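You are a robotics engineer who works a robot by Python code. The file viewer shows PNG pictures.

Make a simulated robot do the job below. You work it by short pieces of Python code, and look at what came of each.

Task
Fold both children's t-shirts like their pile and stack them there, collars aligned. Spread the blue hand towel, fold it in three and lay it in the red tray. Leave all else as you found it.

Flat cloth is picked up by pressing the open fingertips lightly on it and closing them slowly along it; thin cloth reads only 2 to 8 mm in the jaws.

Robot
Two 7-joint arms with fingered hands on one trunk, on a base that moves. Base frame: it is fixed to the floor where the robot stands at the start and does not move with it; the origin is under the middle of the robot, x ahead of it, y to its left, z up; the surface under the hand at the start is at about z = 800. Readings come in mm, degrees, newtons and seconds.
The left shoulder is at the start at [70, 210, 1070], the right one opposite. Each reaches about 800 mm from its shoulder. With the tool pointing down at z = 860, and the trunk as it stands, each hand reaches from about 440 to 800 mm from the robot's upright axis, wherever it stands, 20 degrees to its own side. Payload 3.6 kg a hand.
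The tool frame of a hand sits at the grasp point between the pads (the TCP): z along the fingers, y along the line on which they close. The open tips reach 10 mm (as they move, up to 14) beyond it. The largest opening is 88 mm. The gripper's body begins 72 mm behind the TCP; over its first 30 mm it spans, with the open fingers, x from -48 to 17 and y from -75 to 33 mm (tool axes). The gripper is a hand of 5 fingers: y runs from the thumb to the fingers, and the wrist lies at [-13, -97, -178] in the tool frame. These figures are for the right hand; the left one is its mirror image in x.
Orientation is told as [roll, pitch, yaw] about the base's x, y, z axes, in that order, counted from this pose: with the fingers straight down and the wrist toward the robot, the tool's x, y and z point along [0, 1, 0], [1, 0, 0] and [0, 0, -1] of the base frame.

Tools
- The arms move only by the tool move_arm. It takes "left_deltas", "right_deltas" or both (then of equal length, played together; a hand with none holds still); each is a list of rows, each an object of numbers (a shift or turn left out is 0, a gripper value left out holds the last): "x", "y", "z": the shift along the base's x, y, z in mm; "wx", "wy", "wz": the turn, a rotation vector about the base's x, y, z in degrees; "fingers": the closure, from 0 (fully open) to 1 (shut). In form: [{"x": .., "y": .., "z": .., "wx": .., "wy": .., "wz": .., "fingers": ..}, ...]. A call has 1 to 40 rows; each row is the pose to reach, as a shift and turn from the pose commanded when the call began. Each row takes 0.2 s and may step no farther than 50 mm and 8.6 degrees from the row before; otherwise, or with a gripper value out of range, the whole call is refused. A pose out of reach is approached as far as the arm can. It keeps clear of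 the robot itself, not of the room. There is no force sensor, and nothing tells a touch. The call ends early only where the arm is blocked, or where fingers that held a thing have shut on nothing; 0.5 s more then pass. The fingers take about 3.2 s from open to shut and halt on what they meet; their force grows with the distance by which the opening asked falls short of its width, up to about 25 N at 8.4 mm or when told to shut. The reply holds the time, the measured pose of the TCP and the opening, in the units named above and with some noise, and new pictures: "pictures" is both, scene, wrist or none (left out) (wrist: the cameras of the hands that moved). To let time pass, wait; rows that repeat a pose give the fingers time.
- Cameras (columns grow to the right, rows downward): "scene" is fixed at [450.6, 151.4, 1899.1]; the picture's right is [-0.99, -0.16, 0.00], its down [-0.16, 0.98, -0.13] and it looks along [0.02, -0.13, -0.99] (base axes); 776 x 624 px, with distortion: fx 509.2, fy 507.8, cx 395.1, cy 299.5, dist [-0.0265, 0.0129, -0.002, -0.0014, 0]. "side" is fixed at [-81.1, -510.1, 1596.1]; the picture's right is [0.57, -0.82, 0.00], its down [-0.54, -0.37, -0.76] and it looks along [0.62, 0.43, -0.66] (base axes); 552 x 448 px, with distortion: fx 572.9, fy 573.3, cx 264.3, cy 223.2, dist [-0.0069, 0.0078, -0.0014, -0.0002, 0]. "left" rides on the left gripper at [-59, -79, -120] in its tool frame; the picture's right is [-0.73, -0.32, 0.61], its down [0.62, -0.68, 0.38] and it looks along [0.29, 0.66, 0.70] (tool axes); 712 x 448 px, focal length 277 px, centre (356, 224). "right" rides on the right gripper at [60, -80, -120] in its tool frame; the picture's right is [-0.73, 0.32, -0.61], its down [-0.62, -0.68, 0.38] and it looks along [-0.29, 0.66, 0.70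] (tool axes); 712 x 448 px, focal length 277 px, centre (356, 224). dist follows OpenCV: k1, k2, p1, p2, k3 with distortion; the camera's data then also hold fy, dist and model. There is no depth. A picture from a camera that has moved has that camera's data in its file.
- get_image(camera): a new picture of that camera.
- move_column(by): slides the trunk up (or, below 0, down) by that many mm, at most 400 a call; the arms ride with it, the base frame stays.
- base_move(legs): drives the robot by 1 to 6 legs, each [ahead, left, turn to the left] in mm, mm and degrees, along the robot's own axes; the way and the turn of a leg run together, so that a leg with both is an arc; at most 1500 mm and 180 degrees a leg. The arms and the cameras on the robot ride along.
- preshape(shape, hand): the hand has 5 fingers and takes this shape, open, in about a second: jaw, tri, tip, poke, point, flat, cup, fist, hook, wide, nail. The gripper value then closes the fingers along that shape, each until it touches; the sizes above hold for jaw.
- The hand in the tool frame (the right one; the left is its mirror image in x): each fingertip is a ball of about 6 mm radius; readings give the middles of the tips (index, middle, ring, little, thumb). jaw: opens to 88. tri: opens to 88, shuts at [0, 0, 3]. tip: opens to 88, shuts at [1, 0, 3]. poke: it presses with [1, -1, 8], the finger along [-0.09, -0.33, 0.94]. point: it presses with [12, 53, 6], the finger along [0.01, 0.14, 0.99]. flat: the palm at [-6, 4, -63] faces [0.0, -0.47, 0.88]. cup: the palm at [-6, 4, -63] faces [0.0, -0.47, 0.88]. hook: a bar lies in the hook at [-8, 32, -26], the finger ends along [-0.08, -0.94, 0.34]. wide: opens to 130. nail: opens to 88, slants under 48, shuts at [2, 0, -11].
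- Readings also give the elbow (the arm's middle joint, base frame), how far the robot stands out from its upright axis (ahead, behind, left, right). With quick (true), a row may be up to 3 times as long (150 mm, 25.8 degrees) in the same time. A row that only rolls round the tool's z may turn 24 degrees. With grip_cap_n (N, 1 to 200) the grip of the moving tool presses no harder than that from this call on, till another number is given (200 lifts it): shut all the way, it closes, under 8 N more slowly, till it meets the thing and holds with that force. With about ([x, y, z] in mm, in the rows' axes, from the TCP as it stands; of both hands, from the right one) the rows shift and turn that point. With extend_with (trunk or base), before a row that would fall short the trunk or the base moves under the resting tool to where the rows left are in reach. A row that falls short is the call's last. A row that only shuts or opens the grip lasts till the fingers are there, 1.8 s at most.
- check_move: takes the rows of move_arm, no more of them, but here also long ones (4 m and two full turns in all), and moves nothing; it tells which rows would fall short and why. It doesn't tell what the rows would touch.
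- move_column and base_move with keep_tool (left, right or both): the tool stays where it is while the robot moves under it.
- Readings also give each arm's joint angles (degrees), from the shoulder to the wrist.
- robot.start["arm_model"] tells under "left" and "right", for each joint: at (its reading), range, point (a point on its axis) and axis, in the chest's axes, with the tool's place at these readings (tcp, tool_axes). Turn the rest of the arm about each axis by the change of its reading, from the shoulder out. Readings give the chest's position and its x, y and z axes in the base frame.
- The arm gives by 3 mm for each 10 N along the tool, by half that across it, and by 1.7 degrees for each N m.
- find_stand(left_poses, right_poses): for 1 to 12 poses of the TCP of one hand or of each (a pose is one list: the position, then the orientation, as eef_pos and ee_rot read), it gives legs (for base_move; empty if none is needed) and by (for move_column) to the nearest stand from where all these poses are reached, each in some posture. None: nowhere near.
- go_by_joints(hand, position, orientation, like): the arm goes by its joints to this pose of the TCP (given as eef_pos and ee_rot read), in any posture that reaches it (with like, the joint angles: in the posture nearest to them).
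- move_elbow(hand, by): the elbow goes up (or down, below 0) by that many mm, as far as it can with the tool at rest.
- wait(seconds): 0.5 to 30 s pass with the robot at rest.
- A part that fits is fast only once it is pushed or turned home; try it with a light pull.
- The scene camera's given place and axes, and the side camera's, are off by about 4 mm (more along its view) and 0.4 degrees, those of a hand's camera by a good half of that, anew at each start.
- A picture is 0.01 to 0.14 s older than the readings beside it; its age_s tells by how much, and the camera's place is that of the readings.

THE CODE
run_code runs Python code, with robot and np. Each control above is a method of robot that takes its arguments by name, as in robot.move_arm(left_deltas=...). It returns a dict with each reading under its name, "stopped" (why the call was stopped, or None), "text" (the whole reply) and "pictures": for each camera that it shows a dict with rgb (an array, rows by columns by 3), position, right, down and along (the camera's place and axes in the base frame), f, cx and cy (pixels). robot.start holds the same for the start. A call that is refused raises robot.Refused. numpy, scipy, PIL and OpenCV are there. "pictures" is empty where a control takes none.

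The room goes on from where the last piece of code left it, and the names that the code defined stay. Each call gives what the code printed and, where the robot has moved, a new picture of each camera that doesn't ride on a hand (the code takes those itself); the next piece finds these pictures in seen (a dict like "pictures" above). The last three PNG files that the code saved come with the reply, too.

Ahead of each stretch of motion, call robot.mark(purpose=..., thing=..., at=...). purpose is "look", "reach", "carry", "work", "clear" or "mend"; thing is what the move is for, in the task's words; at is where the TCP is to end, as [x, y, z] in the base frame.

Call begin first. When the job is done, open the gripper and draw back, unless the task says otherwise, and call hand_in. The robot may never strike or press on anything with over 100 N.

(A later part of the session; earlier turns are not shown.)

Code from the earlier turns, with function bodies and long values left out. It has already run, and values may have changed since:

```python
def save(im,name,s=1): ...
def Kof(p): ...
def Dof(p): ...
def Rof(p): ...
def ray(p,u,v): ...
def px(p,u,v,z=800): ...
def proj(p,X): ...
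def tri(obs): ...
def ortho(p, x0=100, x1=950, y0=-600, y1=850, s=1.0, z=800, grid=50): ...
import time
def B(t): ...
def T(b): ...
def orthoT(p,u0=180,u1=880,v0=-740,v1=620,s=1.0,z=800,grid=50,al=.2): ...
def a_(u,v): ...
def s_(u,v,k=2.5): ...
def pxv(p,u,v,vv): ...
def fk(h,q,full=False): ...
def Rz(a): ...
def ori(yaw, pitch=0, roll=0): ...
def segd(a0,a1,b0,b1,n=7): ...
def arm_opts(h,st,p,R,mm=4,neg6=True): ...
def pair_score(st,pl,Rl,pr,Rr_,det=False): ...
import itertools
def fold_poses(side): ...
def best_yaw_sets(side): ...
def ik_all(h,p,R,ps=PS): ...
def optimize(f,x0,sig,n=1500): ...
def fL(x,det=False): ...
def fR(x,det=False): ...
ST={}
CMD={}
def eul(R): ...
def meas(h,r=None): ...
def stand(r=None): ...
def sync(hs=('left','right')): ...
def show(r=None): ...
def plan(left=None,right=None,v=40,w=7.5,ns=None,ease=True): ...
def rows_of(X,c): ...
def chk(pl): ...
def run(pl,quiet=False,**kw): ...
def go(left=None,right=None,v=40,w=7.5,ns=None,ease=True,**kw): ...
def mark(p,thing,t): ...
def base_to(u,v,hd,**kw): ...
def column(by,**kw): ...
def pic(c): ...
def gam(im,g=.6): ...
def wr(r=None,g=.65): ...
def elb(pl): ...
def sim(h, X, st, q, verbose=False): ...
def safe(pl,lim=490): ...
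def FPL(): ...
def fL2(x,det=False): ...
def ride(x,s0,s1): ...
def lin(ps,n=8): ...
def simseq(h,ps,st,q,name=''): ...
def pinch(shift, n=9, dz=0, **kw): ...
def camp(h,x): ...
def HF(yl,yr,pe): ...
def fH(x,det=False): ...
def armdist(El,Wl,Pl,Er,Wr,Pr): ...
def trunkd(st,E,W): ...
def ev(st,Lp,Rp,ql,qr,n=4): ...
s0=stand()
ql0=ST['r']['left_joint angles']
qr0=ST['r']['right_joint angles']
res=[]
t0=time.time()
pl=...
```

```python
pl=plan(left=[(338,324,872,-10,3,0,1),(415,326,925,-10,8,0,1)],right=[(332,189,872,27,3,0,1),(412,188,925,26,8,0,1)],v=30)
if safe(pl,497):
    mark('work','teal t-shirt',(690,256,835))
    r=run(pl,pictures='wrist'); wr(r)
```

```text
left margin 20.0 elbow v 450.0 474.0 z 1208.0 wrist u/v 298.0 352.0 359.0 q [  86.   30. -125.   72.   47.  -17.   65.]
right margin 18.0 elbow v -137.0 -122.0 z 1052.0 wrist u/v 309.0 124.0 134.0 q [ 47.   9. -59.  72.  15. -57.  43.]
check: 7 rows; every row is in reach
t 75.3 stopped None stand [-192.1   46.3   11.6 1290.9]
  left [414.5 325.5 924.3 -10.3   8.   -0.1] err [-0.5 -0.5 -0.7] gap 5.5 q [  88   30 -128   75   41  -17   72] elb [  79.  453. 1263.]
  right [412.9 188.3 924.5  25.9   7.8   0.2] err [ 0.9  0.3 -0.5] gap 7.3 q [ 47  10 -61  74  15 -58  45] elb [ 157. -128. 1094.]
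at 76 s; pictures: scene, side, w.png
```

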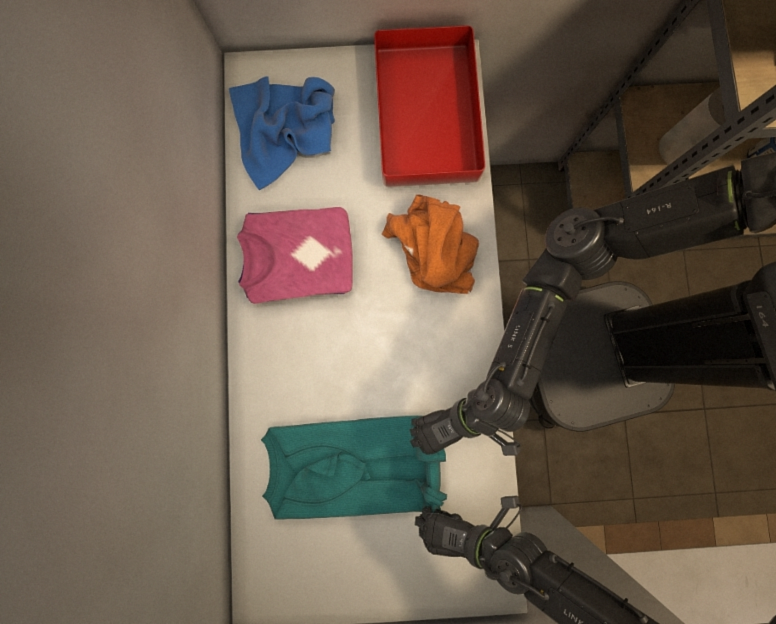

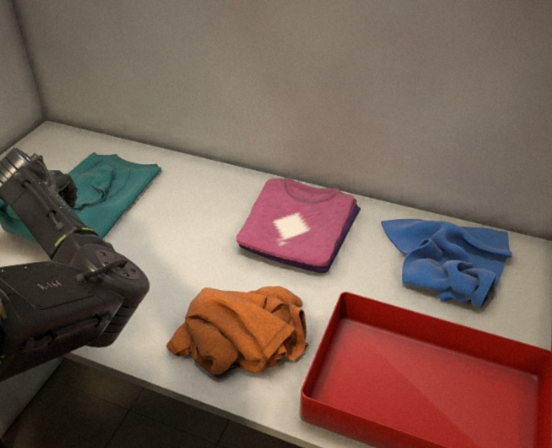

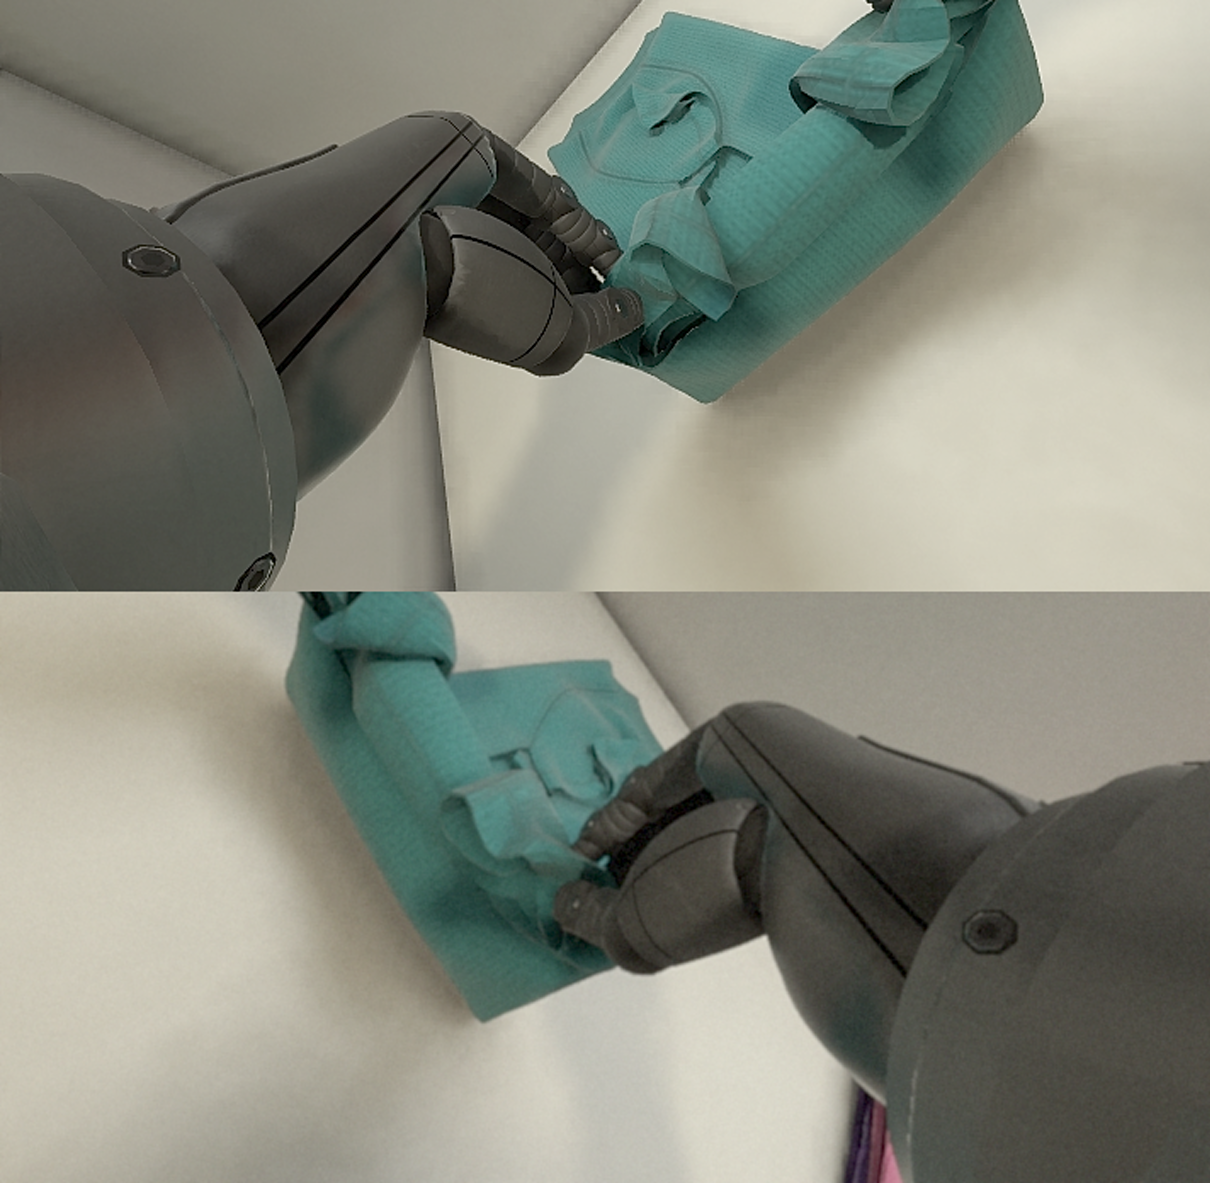

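```python
s=stand()
base_to(s[0]+228,s[1],s[2])
column(-65)
save(orthoT(pic('scene'),400,850,50,450,2.5,z=815),'a.png'); wr()
```

```text
t 79.8 stopped None stand [  31.    49.1   12.5 1290.9]
  left [635.2 333.3 924.6  -9.6   8.   -0.1] err [0. 0. 0.] gap 5.5 q [  88   30 -128   75   41  -17   72] elb [ 298.  457. 1263.]
  right [635.  195.9 924.7  26.5   7.8   0.1] err [0. 0. 0.] gap 7.3 q [ 47  10 -61  74  15 -58  45] elb [ 383. -124. 1094.]
t 81.7 stopped None stand [  31.    49.2   12.5 1226. ]
  left [635.6 333.4 860.5  -9.6   8.   -0. ] err [0. 0. 0.] gap 5.5 q [  88   30 -127   75   42  -17   72] elb [ 298.  457. 1199.]
  right [635.4 195.6 859.9  26.5   7.8   0.2] err [0. 0. 0.] gap 7.3 q [ 47  11 -61  74  15 -58  45] elb [ 383. -124. 1029.]
at 82 s; pictures: scene, side, a.png, w.png
```

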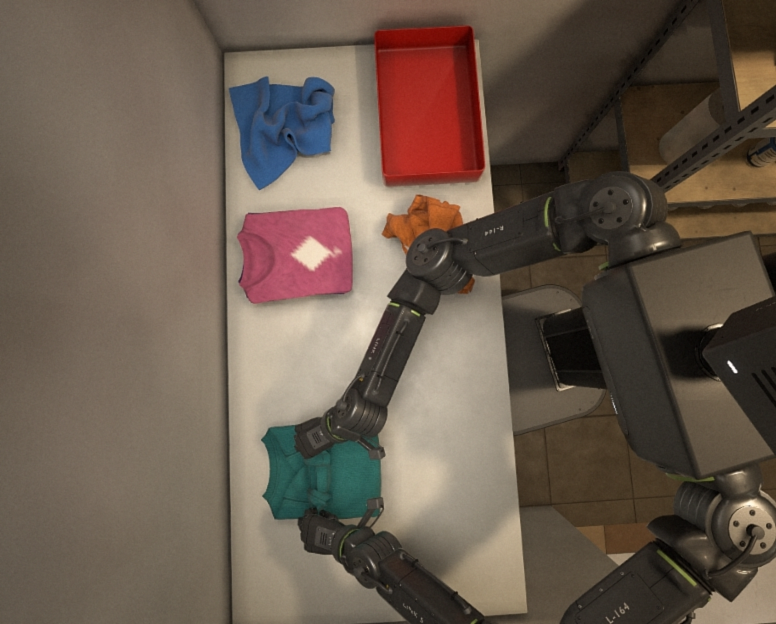

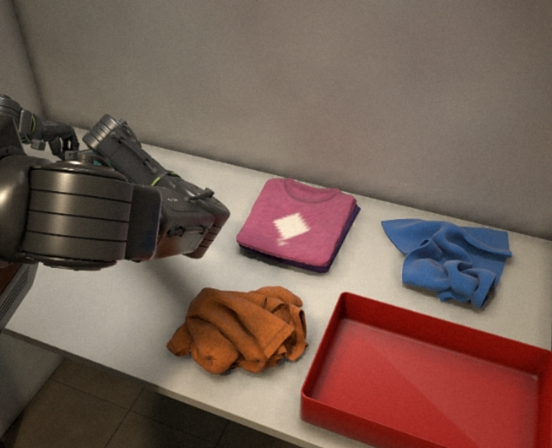

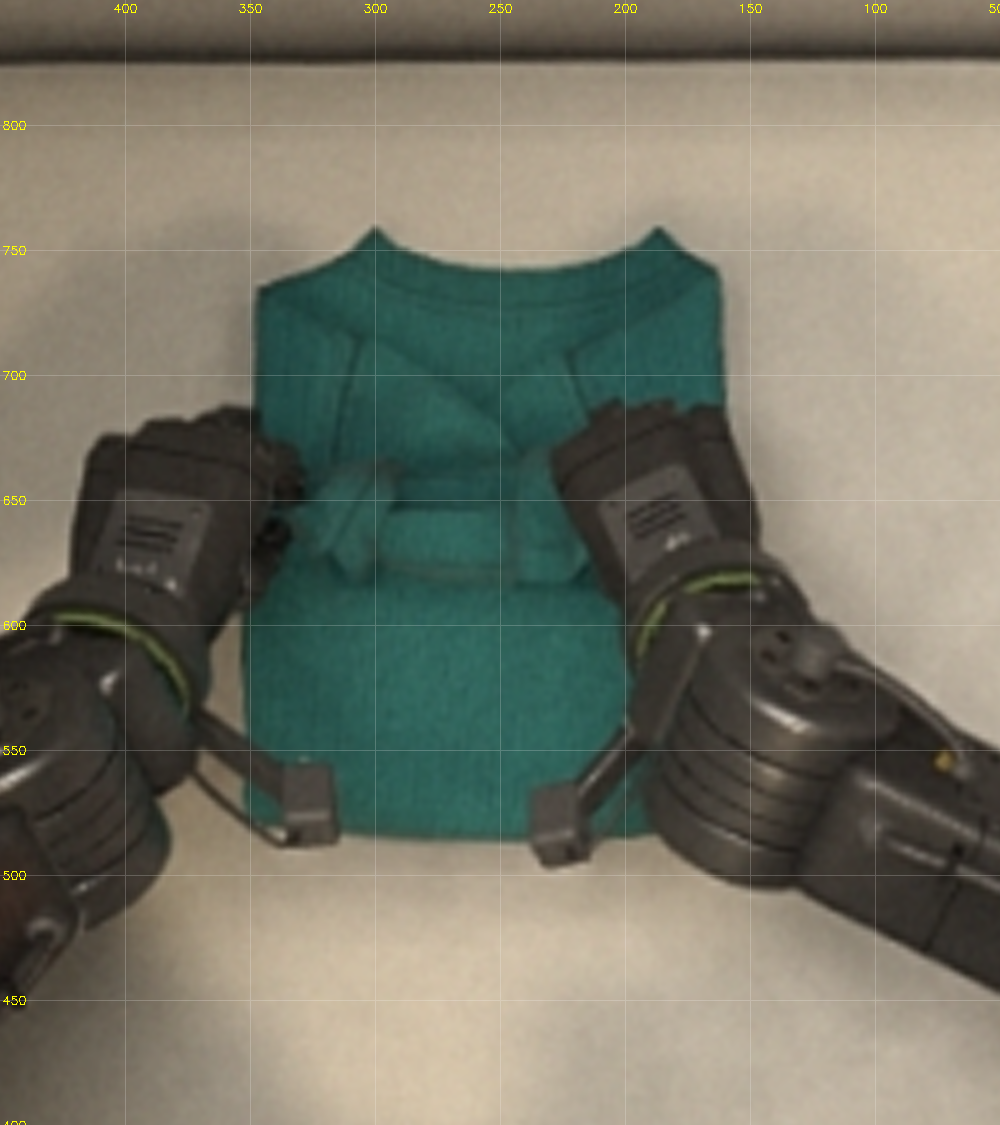

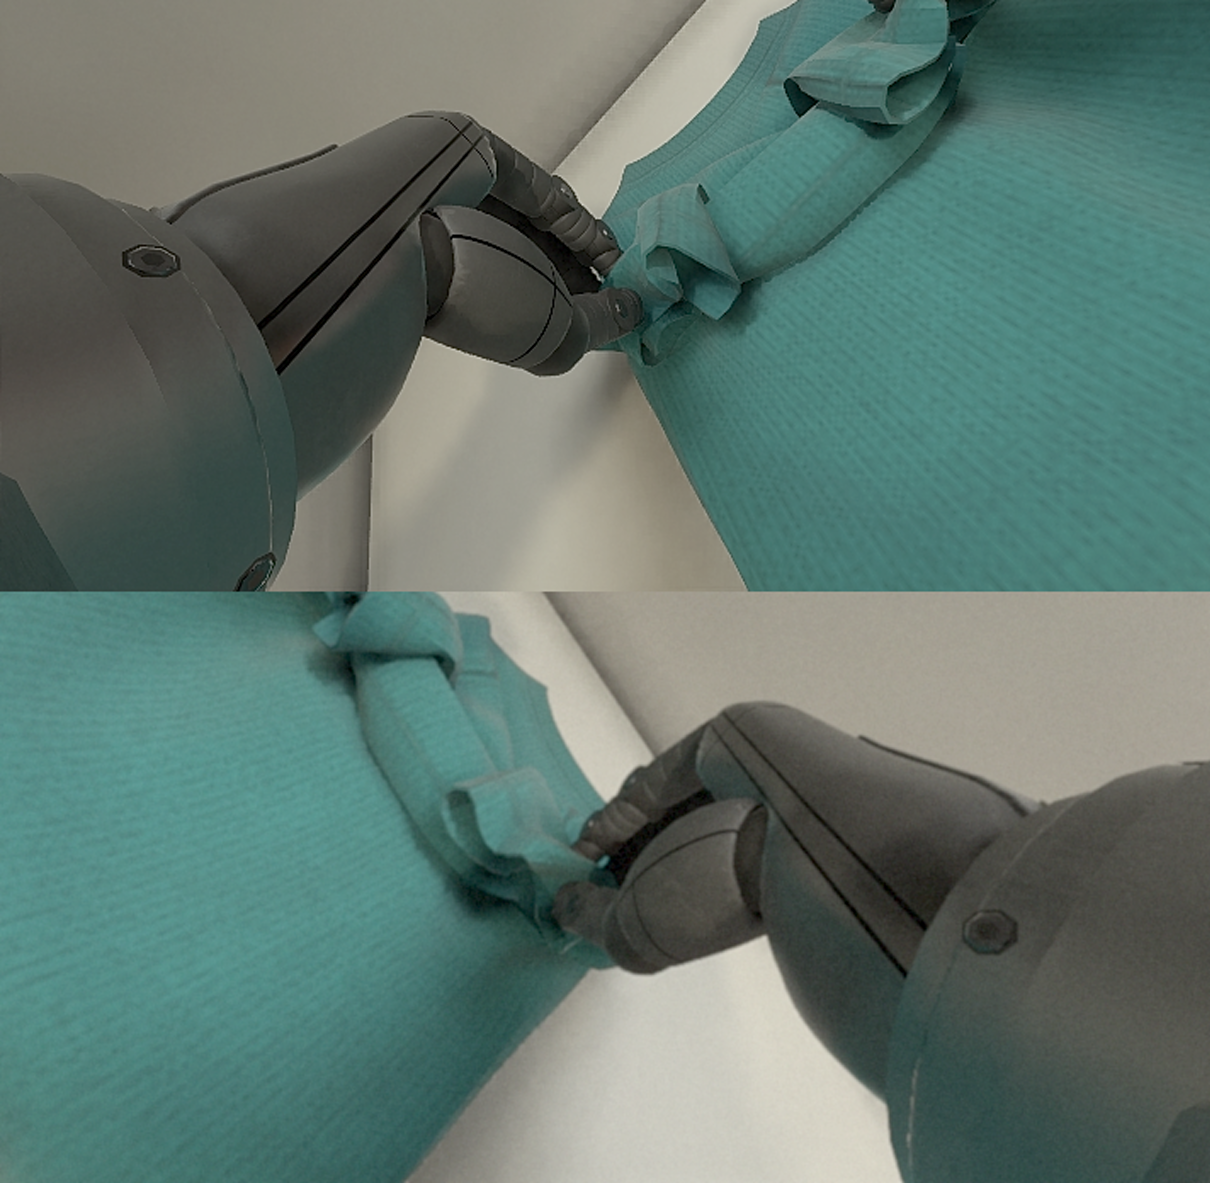

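```python
pl=plan(left=[(660,328,848,-10,10,0,1),(676,326,832,-10,12,0,1)],right=[(660,190,848,25,10,0,1),(676,187,832,24,12,0,1)],v=15)
if safe(pl,497):
    r=run(pl,pictures='wrist'); wr(r); save(orthoT(pic('scene'),400,850,50,450,2.5,z=815),'a.png')
```

```text
left margin 16.0 elbow v 409.0 442.0 z 1160.0 wrist u/v 548.0 361.0 365.0 q [  81.   19. -129.   54.   44.   -7.   71.]
right margin 25.0 elbow v -115.0 -101.0 z 1028.0 wrist u/v 561.0 122.0 129.0 q [ 47.   7. -58.  59.  10. -45.  44.]
check: 5 rows; every row is in reach
t 83.4 stopped None stand [  31.    49.2   12.5 1226.2]
  left [675.9 325.8 831.6 -10.1  11.8   0.1] err [-0.1 -0.2 -0.4] gap 5.5 q [  80   22 -124   58   41  -10   70] elb [ 315.  420. 1158.]
  right [675.5 187.  832.3  24.1  11.9   0. ] err [-0.5 -0.   0.3] gap 7.5 q [ 47   8 -60  62  10 -47  47] elb [ 381. -109. 1029.]
at 84 s; pictures: scene, side, w.png, a.png
```

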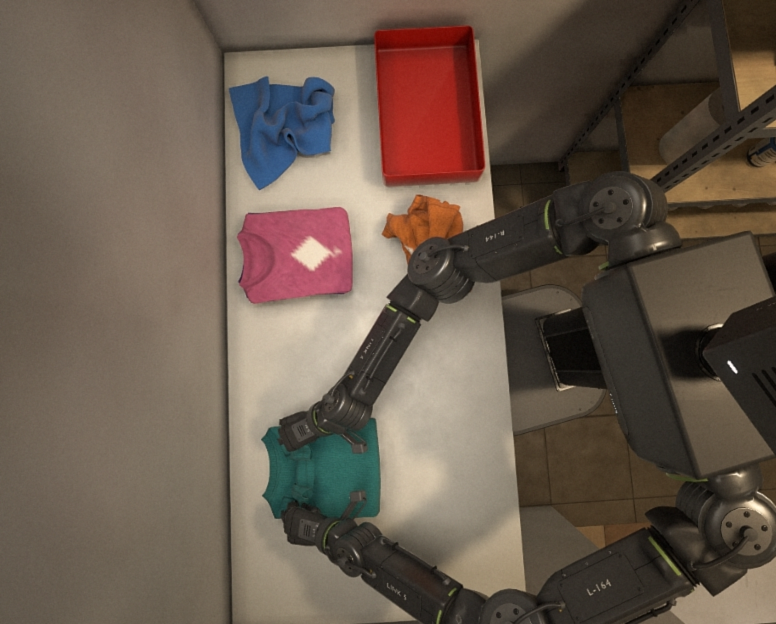

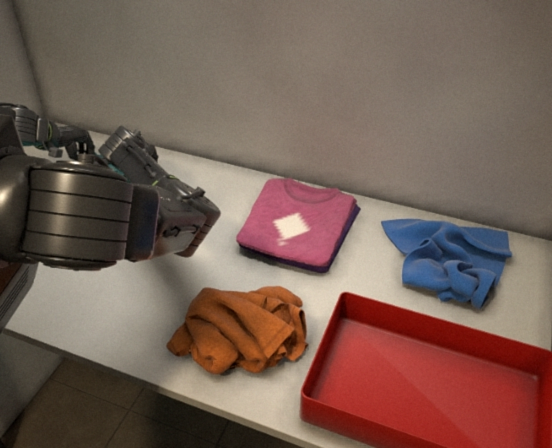

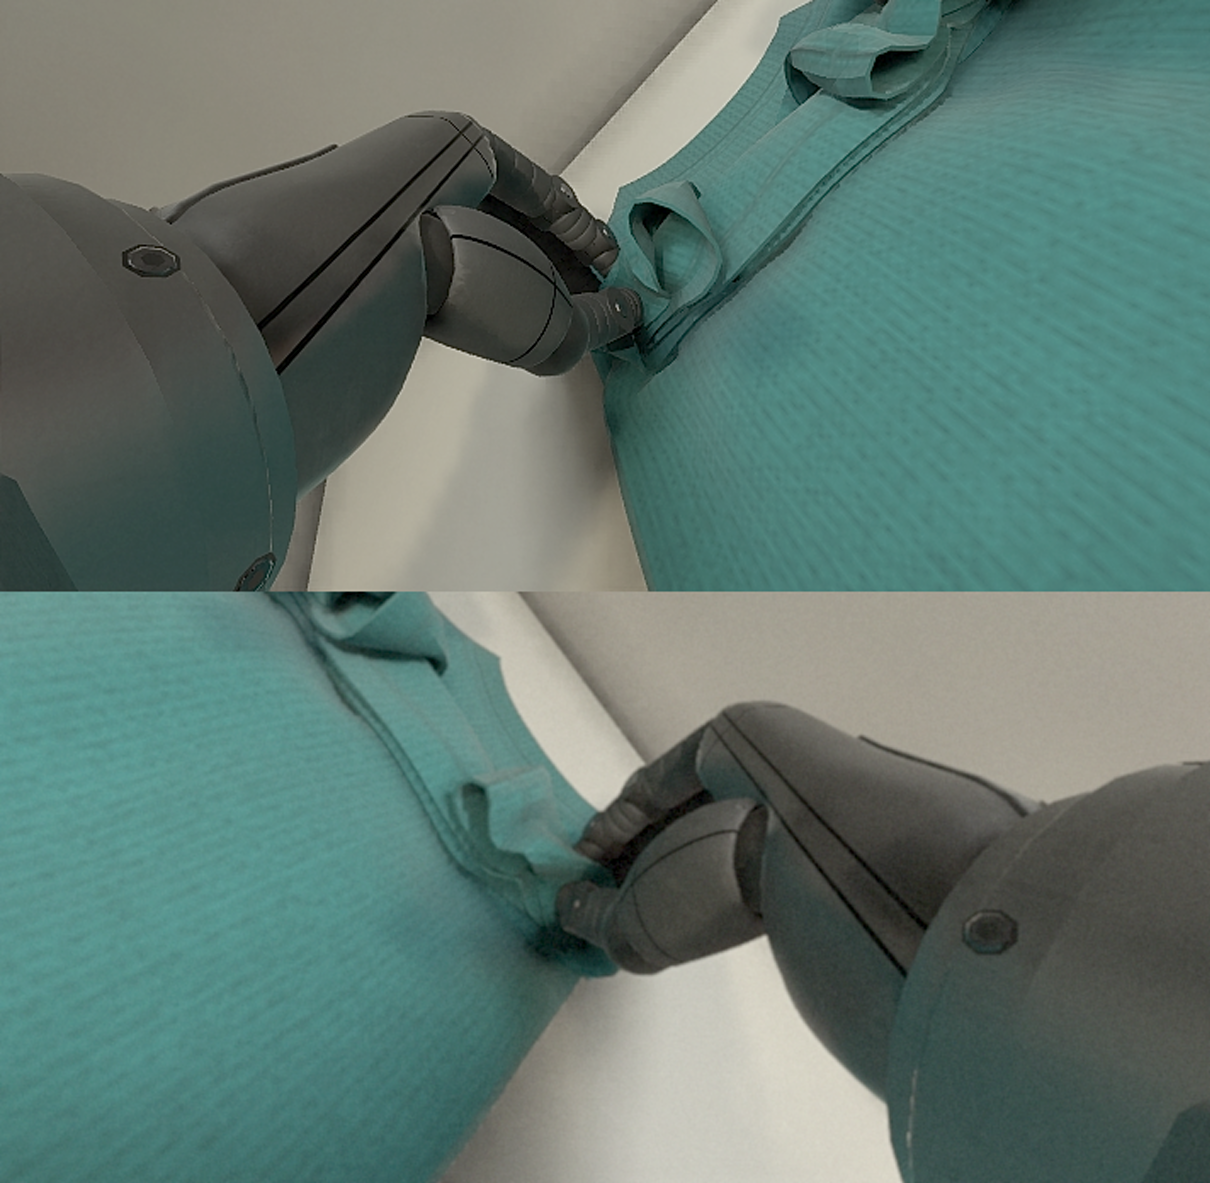

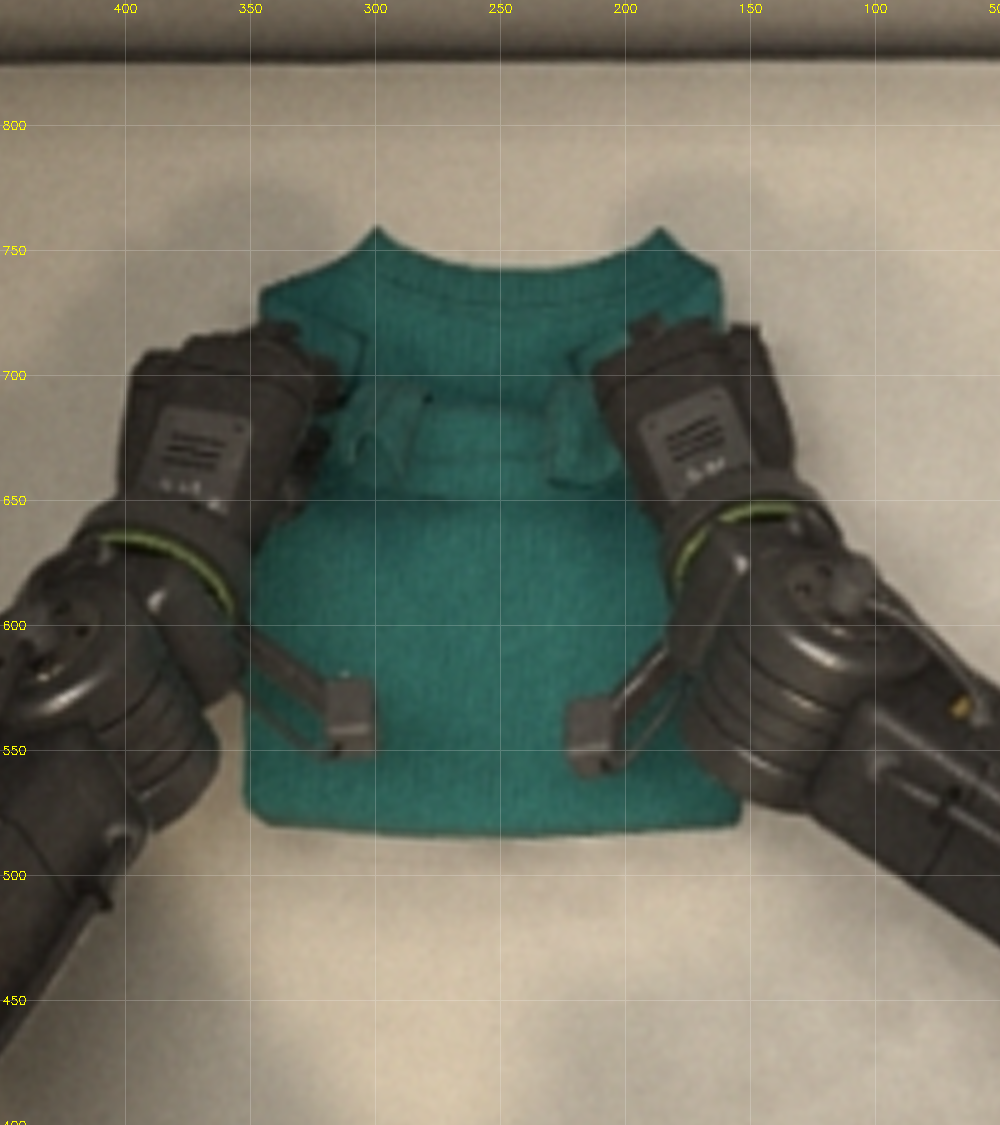

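```python
pl=plan(left=[(694,324,836,-10,12,0,.68),(750,324,835,-8,22,0,.68),(745,330,885,-5,24,0,.55)],right=[(692,191,836,20,12,0,.68),(750,193,835,14,22,0,.68),(735,180,885,14,24,0,.5)],v=[15,18,25])
if safe(pl,497):
    mark('clear','teal t-shirt',(740,255,885))
    r=run(pl,pictures='wrist'); wr(r); save(orthoT(pic('scene'),400,850,50,450,2.5,z=815),'a.png')
```

```text
left model: out of reach
right margin 5.0 elbow v -100.0 -13.0 z 1030.0 wrist u/v 601.0 122.0 143.0 q [ 51.   5. -57.  54.  -7. -44.  61.]
check: 13 rows; left hand would fall short: row 9, 10 (row 9: joint 3 at its end (1 is at the shoulder); short by 7.0 mm and 1.0 degrees; another posture of the arm reaches the last pose; with extend_with the robot looks for a place from which the rows are in reach)
at 84 s; pictures: scene, side
```

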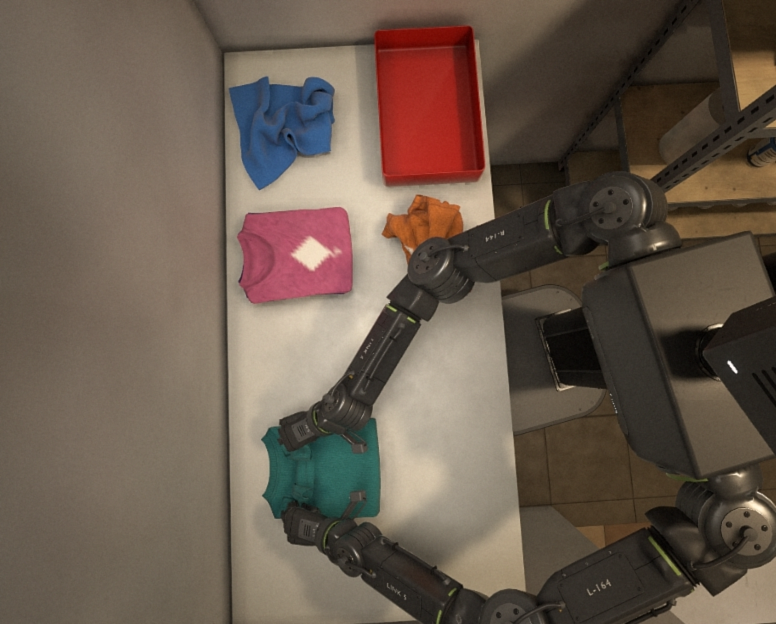

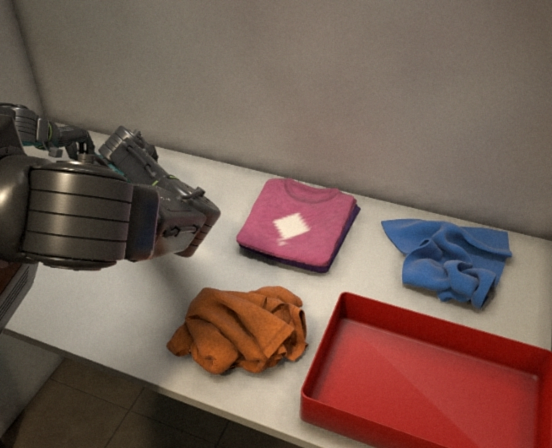

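```python
pl=plan(left=[(694,324,837,-10,15,0,.68),(742,324,838,-10,29,0,.68),(735,330,885,-8,26,0,.55)],right=[(692,191,836,20,13,0,.68),(746,193,836,16,22,0,.68),(735,180,885,16,22,0,.5)],v=[15,18,25])
if safe(pl,497):
    mark('clear','teal t-shirt',(740,255,885))
    r=run(pl,pictures='wrist'); wr(r); save(orthoT(pic('scene'),400,850,50,450,2.5,z=815),'a.png')
```

```text
left model: out of reach
right margin 10.0 elbow v -100.0 -32.0 z 1030.0 wrist u/v 599.0 123.0 138.0 q [ 52.   5. -57.  53.  -2. -43.  56.]
check: 13 rows; every row is in reach
at 84 s; pictures: scene, side
```

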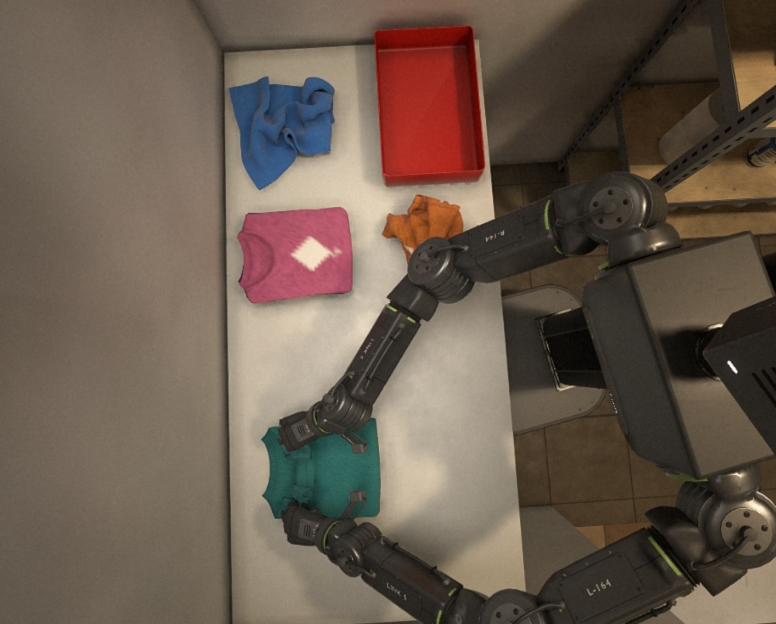

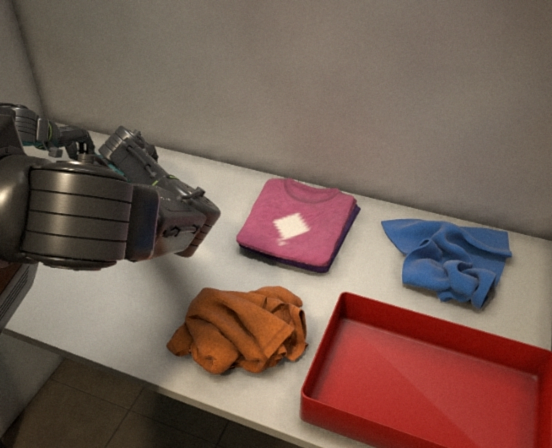

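```python
mark('clear','teal t-shirt',(740,255,885))
r=run(pl,pictures='wrist'); wr(r); save(orthoT(pic('scene'),400,850,50,450,2.5,z=815),'a.png')
```

```text
t 87.6 stopped None stand [  31.    49.1   12.5 1225.8]
  left [734.4 329.  884.5  -7.9  26.   -0. ] err [-0.6 -1.  -0.5] gap 38.5 q [ 68  23 -94  50  24 -10  62] elb [ 304.  416. 1116.]
  right [734.2 179.9 885.4  16.3  21.9  -0.2] err [-0.8 -0.1  0.4] gap 43.1 q [ 54   7 -64  57   0 -45  62] elb [ 401. -101. 1057.]
at 88 s; pictures: scene, side, w.png, a.png
```

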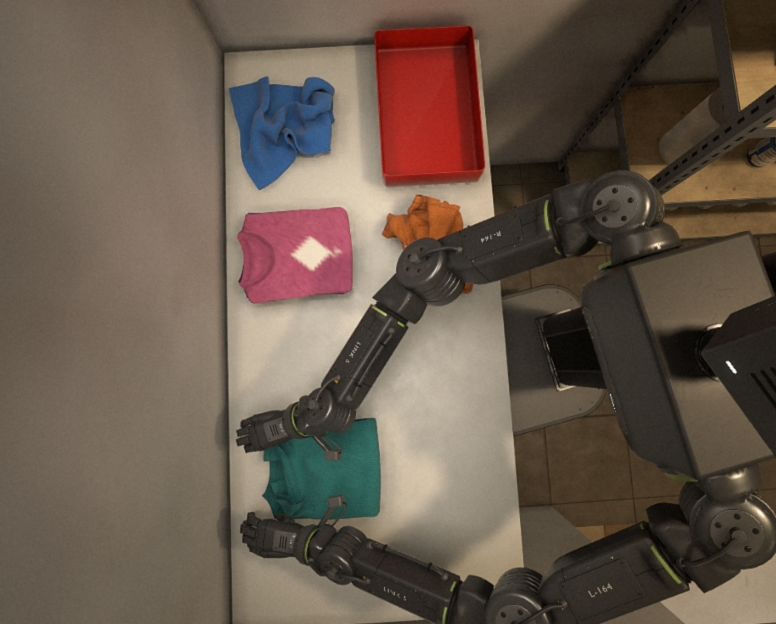

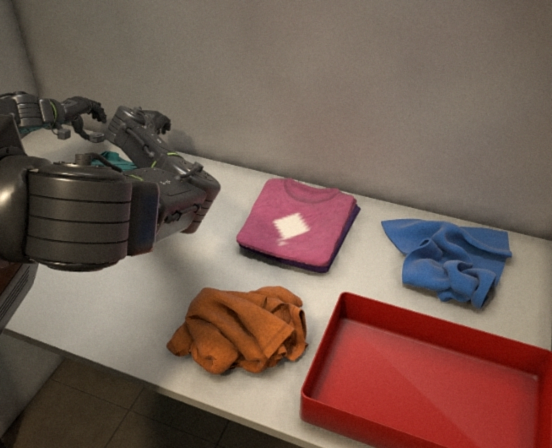

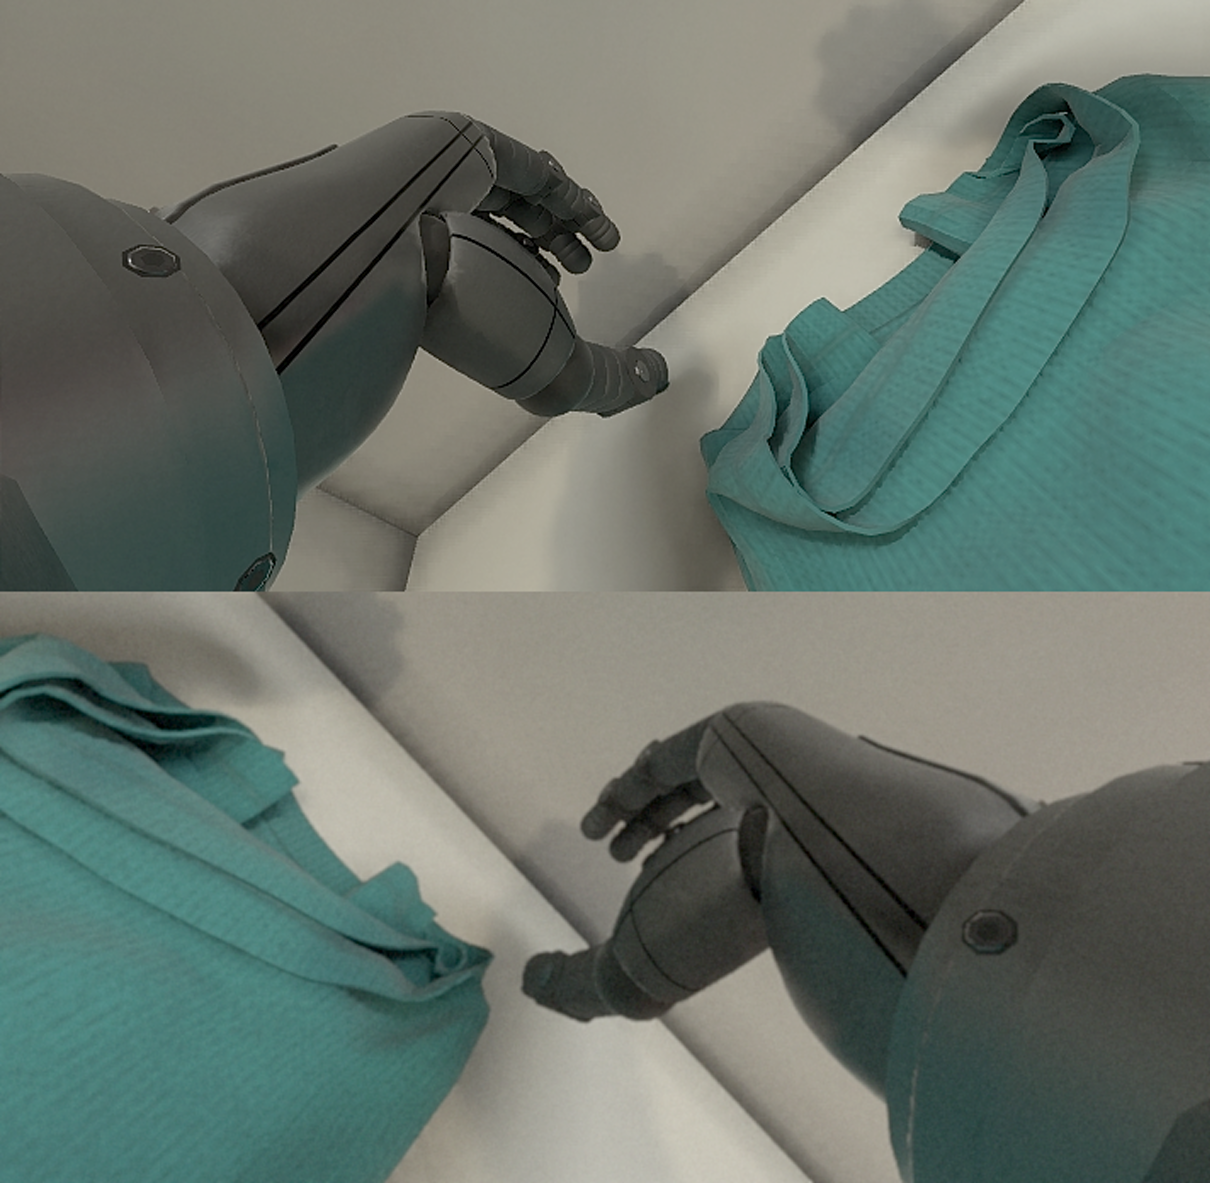

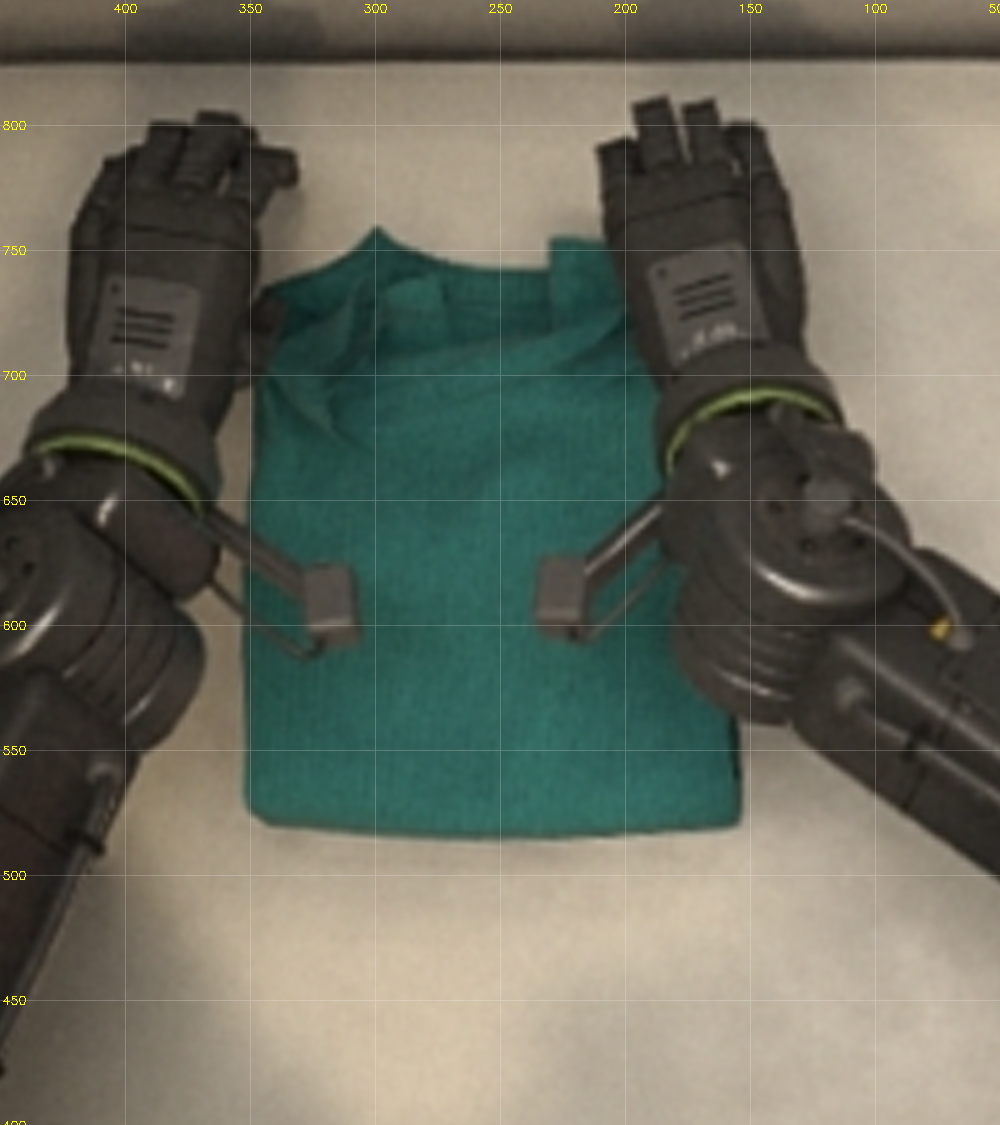

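```python
l1,r1=r['pictures']['left'],r['pictures']['right']
sc=pic('scene')
rows=[]
for z in (815,825,835):
    rows.append(np.hstack([gam(orthoT(p,620,790,140,370,2.2,z=z,grid=20)) for p in (l1,r1,sc)]))
save(np.vstack(rows),'a.png')
```

```text
at 88 s; pictures: a.png
```

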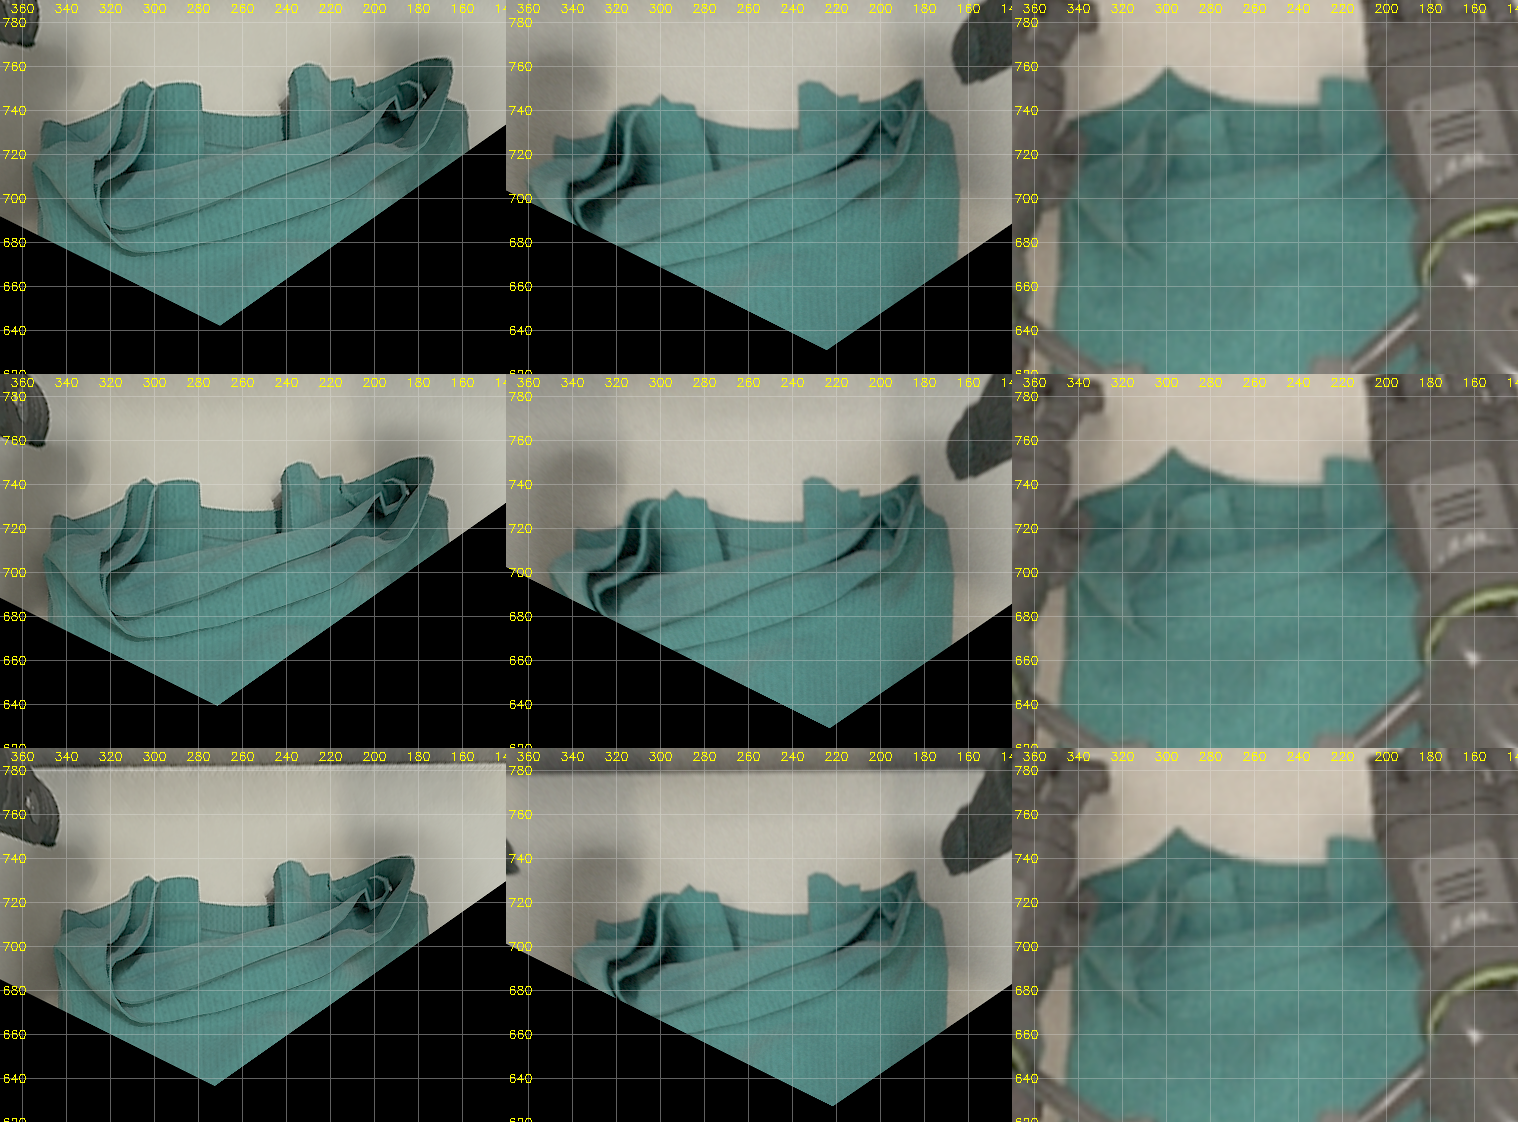

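```python
s0=stand(); res=[]
for h in ('left','right'):
    q0=ST['r'][h+'_joint angles']
    for y0 in range(-130,131,10):
        for dr in (1,-1):
            y1=y0+180*dr
            if abs(y1)>150: continue
            for e in ((638,253),(640,180),(640,110),(600,110),(600,180),(560,150)):
                ps=[CMD[h][:6],(660,270,880,(y0+CMD[h][3])/2,5,0),(630,253,850,y0,0,0),(630,253,820,y0,0,0),((630+e[0])/2,(253+e[1])/2,820,(y0+y1)/2,0,0),(e[0],e[1],820,y1,0,0)]
                s=sim(h,lin(ps,6),s0,q0)
                if s is None: continue
                ms,E,q,W=s; res.append((round(float(min(ms[3:].min(),(500-E[:,1].max())/3,trunkd(s0,E,W)/2+3)),1),h,y0,y1,e,int(ms[3:].min()),int(E[:,1].max()),q.round()))
res.sort(key=lambda r:-r[0])
for r_ in res[:14]: print(r_)
```

```text
(0.8, 'left', 70, -110, (560, 150), 0, 412, array([  68.,   -6.,  -96.,   17.,  124.,  -77., -109.]))
at 88 s; pictures: none, as the robot has not moved
```

```python
res=[];t0=time.time()
for st in itertools.product((31,60),(10,49,110,170),(-20,-10,0,12.5,25),(1130,1180,1226)):
  for h in ('left','right'):
    q0=ST['r'][h+'_joint angles']; c=ride(CMD[h],s0,st); c[2]=885
    for y0,dr in ((60,-1),(75,-1),(90,-1),(110,-1),(130,-1),(-120,1),(-105,1),(-90,1),(-70,1),(-50,1)):
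        y1=y0+180*dr
        for e in ((600,130),):
            ps=[c[:6],(620,253,850,y0,0,0),(620,253,820,y0,0,0),((620+e[0])/2,(253+e[1])/2,820,(y0+y1)/2,0,0),(e[0],e[1],820,y1,0,0)]
            s=sim(h,lin(ps,5),st,q0)
            if s is None: continue
            ms,E,q,W=s; res.append((round(float(min(ms[3:].min(),(500-E[:,1].max())/3,trunkd(st,E,W)/2+3)),1),st,h,y0,y1,e,int(ms[3:].min()),int(E[:,1].max()),q.round()))
res.sort(key=lambda r:-r[0]); print(time.time()-t0)
for r_ in res[:16]: print(r_)
```

```text
23.284512519836426
(3.2, (60, 49, 0, 1180), 'left', -120, 60, (600, 130), 3, 416, array([  93.,    4., -131.,   79.,   75.,  -78.,  143.]))
(3.1, (31, 10, -10, 1180), 'left', 75, -105, (600, 130), 3, 407, array([  75.,   42., -101.,   65.,  129.,  -60.,  -90.]))
(3.1, (31, 110, -10, 1180), 'left', 75, -105, (600, 130), 3, 440, array([ 74.,  30., -97.,  62., 123., -57., -79.]))
(3.0, (31, 110, -10, 1180), 'left', -105, 75, (600, 130), 3, 444, array([  94.,   -1., -141.,   65.,   97.,  -78.,  148.]))
(2.8, (60, 110, -10, 1180), 'left', 60, -120, (600, 130), 2, 464, array([ 74.,  30., -97.,  64., 123., -65., -90.]))
(2.7, (31, 10, -20, 1226), 'left', 60, -120, (600, 130), 2, 410, array([  70.,   50., -102.,   62.,  133.,  -65., -108.]))
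(2.7, (31, 10, -20, 1226), 'left', -105, 75, (600, 130), 2, 402, array([  89.,   32., -134.,   85.,   74.,  -78.,  156.]))
(2.7, (31, 110, -20, 1180), 'left', 60, -120, (600, 130), 2, 451, array([  76.,   43., -101.,   67.,  129.,  -62.,  -92.]))
(2.7, (60, 170, -10, 1130), 'left', 60, -120, (600, 130), 2, 481, array([ 80.,  24., -99.,  64., 125., -65., -82.]))
(2.6, (31, 49, -10, 1130), 'left', 75, -105, (600, 130), 2, 434, array([  83.,   41., -103.,   71.,  130.,  -60.,  -81.]))
(2.6, (60, 10, -20, 1226), 'left', -70, 110, (600, 130), 2, 425, array([  93.,   24., -144.,   76.,  -75.,   76.,   -6.]))
(2.4, (31, 10, -10, 1226), 'left', 75, -105, (600, 130), 2, 382, array([  76.,   37., -114.,   57.,  -37.,   55.,   80.]))
(2.4, (31, 49, -20, 1180), 'left', -105, 75, (600, 130), 2, 440, array([  98.,   25., -140.,   87.,   85.,  -78.,  157.]))
(2.4, (60, 49, -10, 1226), 'left', 75, -105, (600, 130), 2, 405, array([  85.,   33., -130.,   69.,  -24.,   43.,   79.]))
(2.2, (60, 10, -10, 1226), 'left', -105, 75, (600, 130), 2, 405, array([  89.,   19., -134.,   82.,   76.,  -79.,  156.]))
(2.2, (60, 49, 0, 1130), 'left', 75, -105, (600, 130), 2, 430, array([ 80.,  29., -98.,  68., 124., -63., -79.]))
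at 88 s; pictures: none, as the robot has not moved
```

```python
def yawrange(h,x,y,dz,pitch=0,mm=6):
    out=[]
    for yaw in range(-180,181,5):
        r=ik_all(h,np.array([x,y,dz],float),ori(yaw,pitch))
        ok=False
        if r is not None:
            Q,EL,W,m,PP=r; k=(Q[:,5]<0)&(Q[:,0]>0)&(Q[:,2]<0)&(m>mm)&(PP>20)&(PP<140); ok=k.any()
        out.append(ok)
    ys=np.arange(-180,181,5); i=36
    if not out[i]: return None
    a=b=i
    while a>0 and out[a-1]: a-=1
    while b<72 and out[b+1]: b+=1
    return int(ys[a]),int(ys[b])
for dz in (-330,-400,-470):
    print('dz',dz)
    for x in (420,480,540,600):
        print('  ',x,[(y,yawrange('left',x,y,dz)) for y in (-50,50,150,250)])
```

```text
dz -330
   420 [(-50, (-170, 30)), (50, (-180, 55)), (150, (-180, 25)), (250, (-155, 25))]
   480 [(-50, (-145, 40)), (50, (-155, 60)), (150, (-150, 55)), (250, (-140, 40))]
   540 [(-50, (-125, 45)), (50, (-130, 60)), (150, (-125, 65)), (250, (-115, 75))]
   600 [(-50, (-95, 40)), (50, (-105, 60)), (150, (-105, 75)), (250, (-95, 75))]
dz -400
   420 [(-50, (-170, 30)), (50, (-180, 25)), (150, (-180, 20)), (250, (-180, 35))]
   480 [(-50, (-145, 40)), (50, (-155, 60)), (150, (-155, 50)), (250, (-140, 65))]
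   540 [(-50, (-115, 45)), (50, (-125, 65)), (150, (-125, 75)), (250, (-115, 85))]
   600 [(-50, (-80, 35)), (50, (-90, 65)), (150, (-95, 75)), (250, (-85, 85))]
dz -470
   420 [(-50, (-165, 35)), (50, (-180, 25)), (150, (-180, 30)), (250, (-180, 60))]
   480 [(-50, (-125, 40)), (50, (-145, 65)), (150, (-150, 75)), (250, (-140, 105))]
   540 [(-50, (-95, 40)), (50, (-105, 70)), (150, (-110, 90)), (250, (-100, 100))]
   600 [(-50, (-55, 20)), (50, (-70, 55)), (150, (-75, 75)), (250, (-65, 85))]
at 88 s; pictures: none, as the robot has not moved
```

```python
s0=stand(); s1=np.array([55,62,-3,s0[3]])
la=ride((630,253,870,55,0,0,0),s1,s0); ra=ride((520,-50,905,18,5,0,.4),s1,s0); print(la.round(),ra.round())
pl=plan(left=[(650,365,885,15,12,0,.3),la],right=[(620,110,905,25,12,0,.4),ra])
if safe(pl,497):
    mark('reach','teal t-shirt',(630,253,870))
    run(pl); base_to(*s1[:3])
    save(orthoT(pic('scene'),400,850,0,450,2.2,z=815),'a.png'); wr()
```

```text
[534. 387. 870.  70.   0.   0.   0.] [509.  65. 905.  34.   5.   0.   0.]
left margin 1.0 elbow v 417.0 475.0 z 1124.0 wrist u/v 565.0 300.0 363.0 q [  88.   29. -121.   87.   57.  -78.  129.]
right margin 8.0 elbow v -275.0 -115.0 z 1015.0 wrist u/v 576.0 -7.0 112.0 q [ 30.  38. -51. 121.  22. -73.  41.]
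check: 13 rows; every row is in reach
t 91.5 stopped None stand [  31.    49.2   12.5 1226.7]
  left [533.8 386.5 869.7  70.7   0.2   0.1] err [-0.2 -0.3 -0.3] gap 82.7 q [  86   32 -118   89   54  -81  129] elb [ 294.  462. 1196.]
  right [508.8  64.8 905.1  33.3   5.   -0.1] err [-0.2 -0.6  0.1] gap 51.5 q [ 42  43 -66 122  23 -70  52] elb [ 354. -293. 1054.]
t 92.9 stopped None stand [  56.6   55.8   -3.4 1226.7]
  left [631.  253.3 870.2  55.1   0.2   0.1] err [0. 0. 0.] gap 82.7 q [  86   32 -118   89   54  -81  129] elb [ 421.  389. 1196.]
  right [519.8 -50.4 905.7  17.7   5.1  -0.2] err [0. 0. 0.] gap 51.5 q [ 42  43 -66 122  23 -70  52] elb [ 275. -354. 1054.]
at 93 s; pictures: scene, side, a.png, w.png
```

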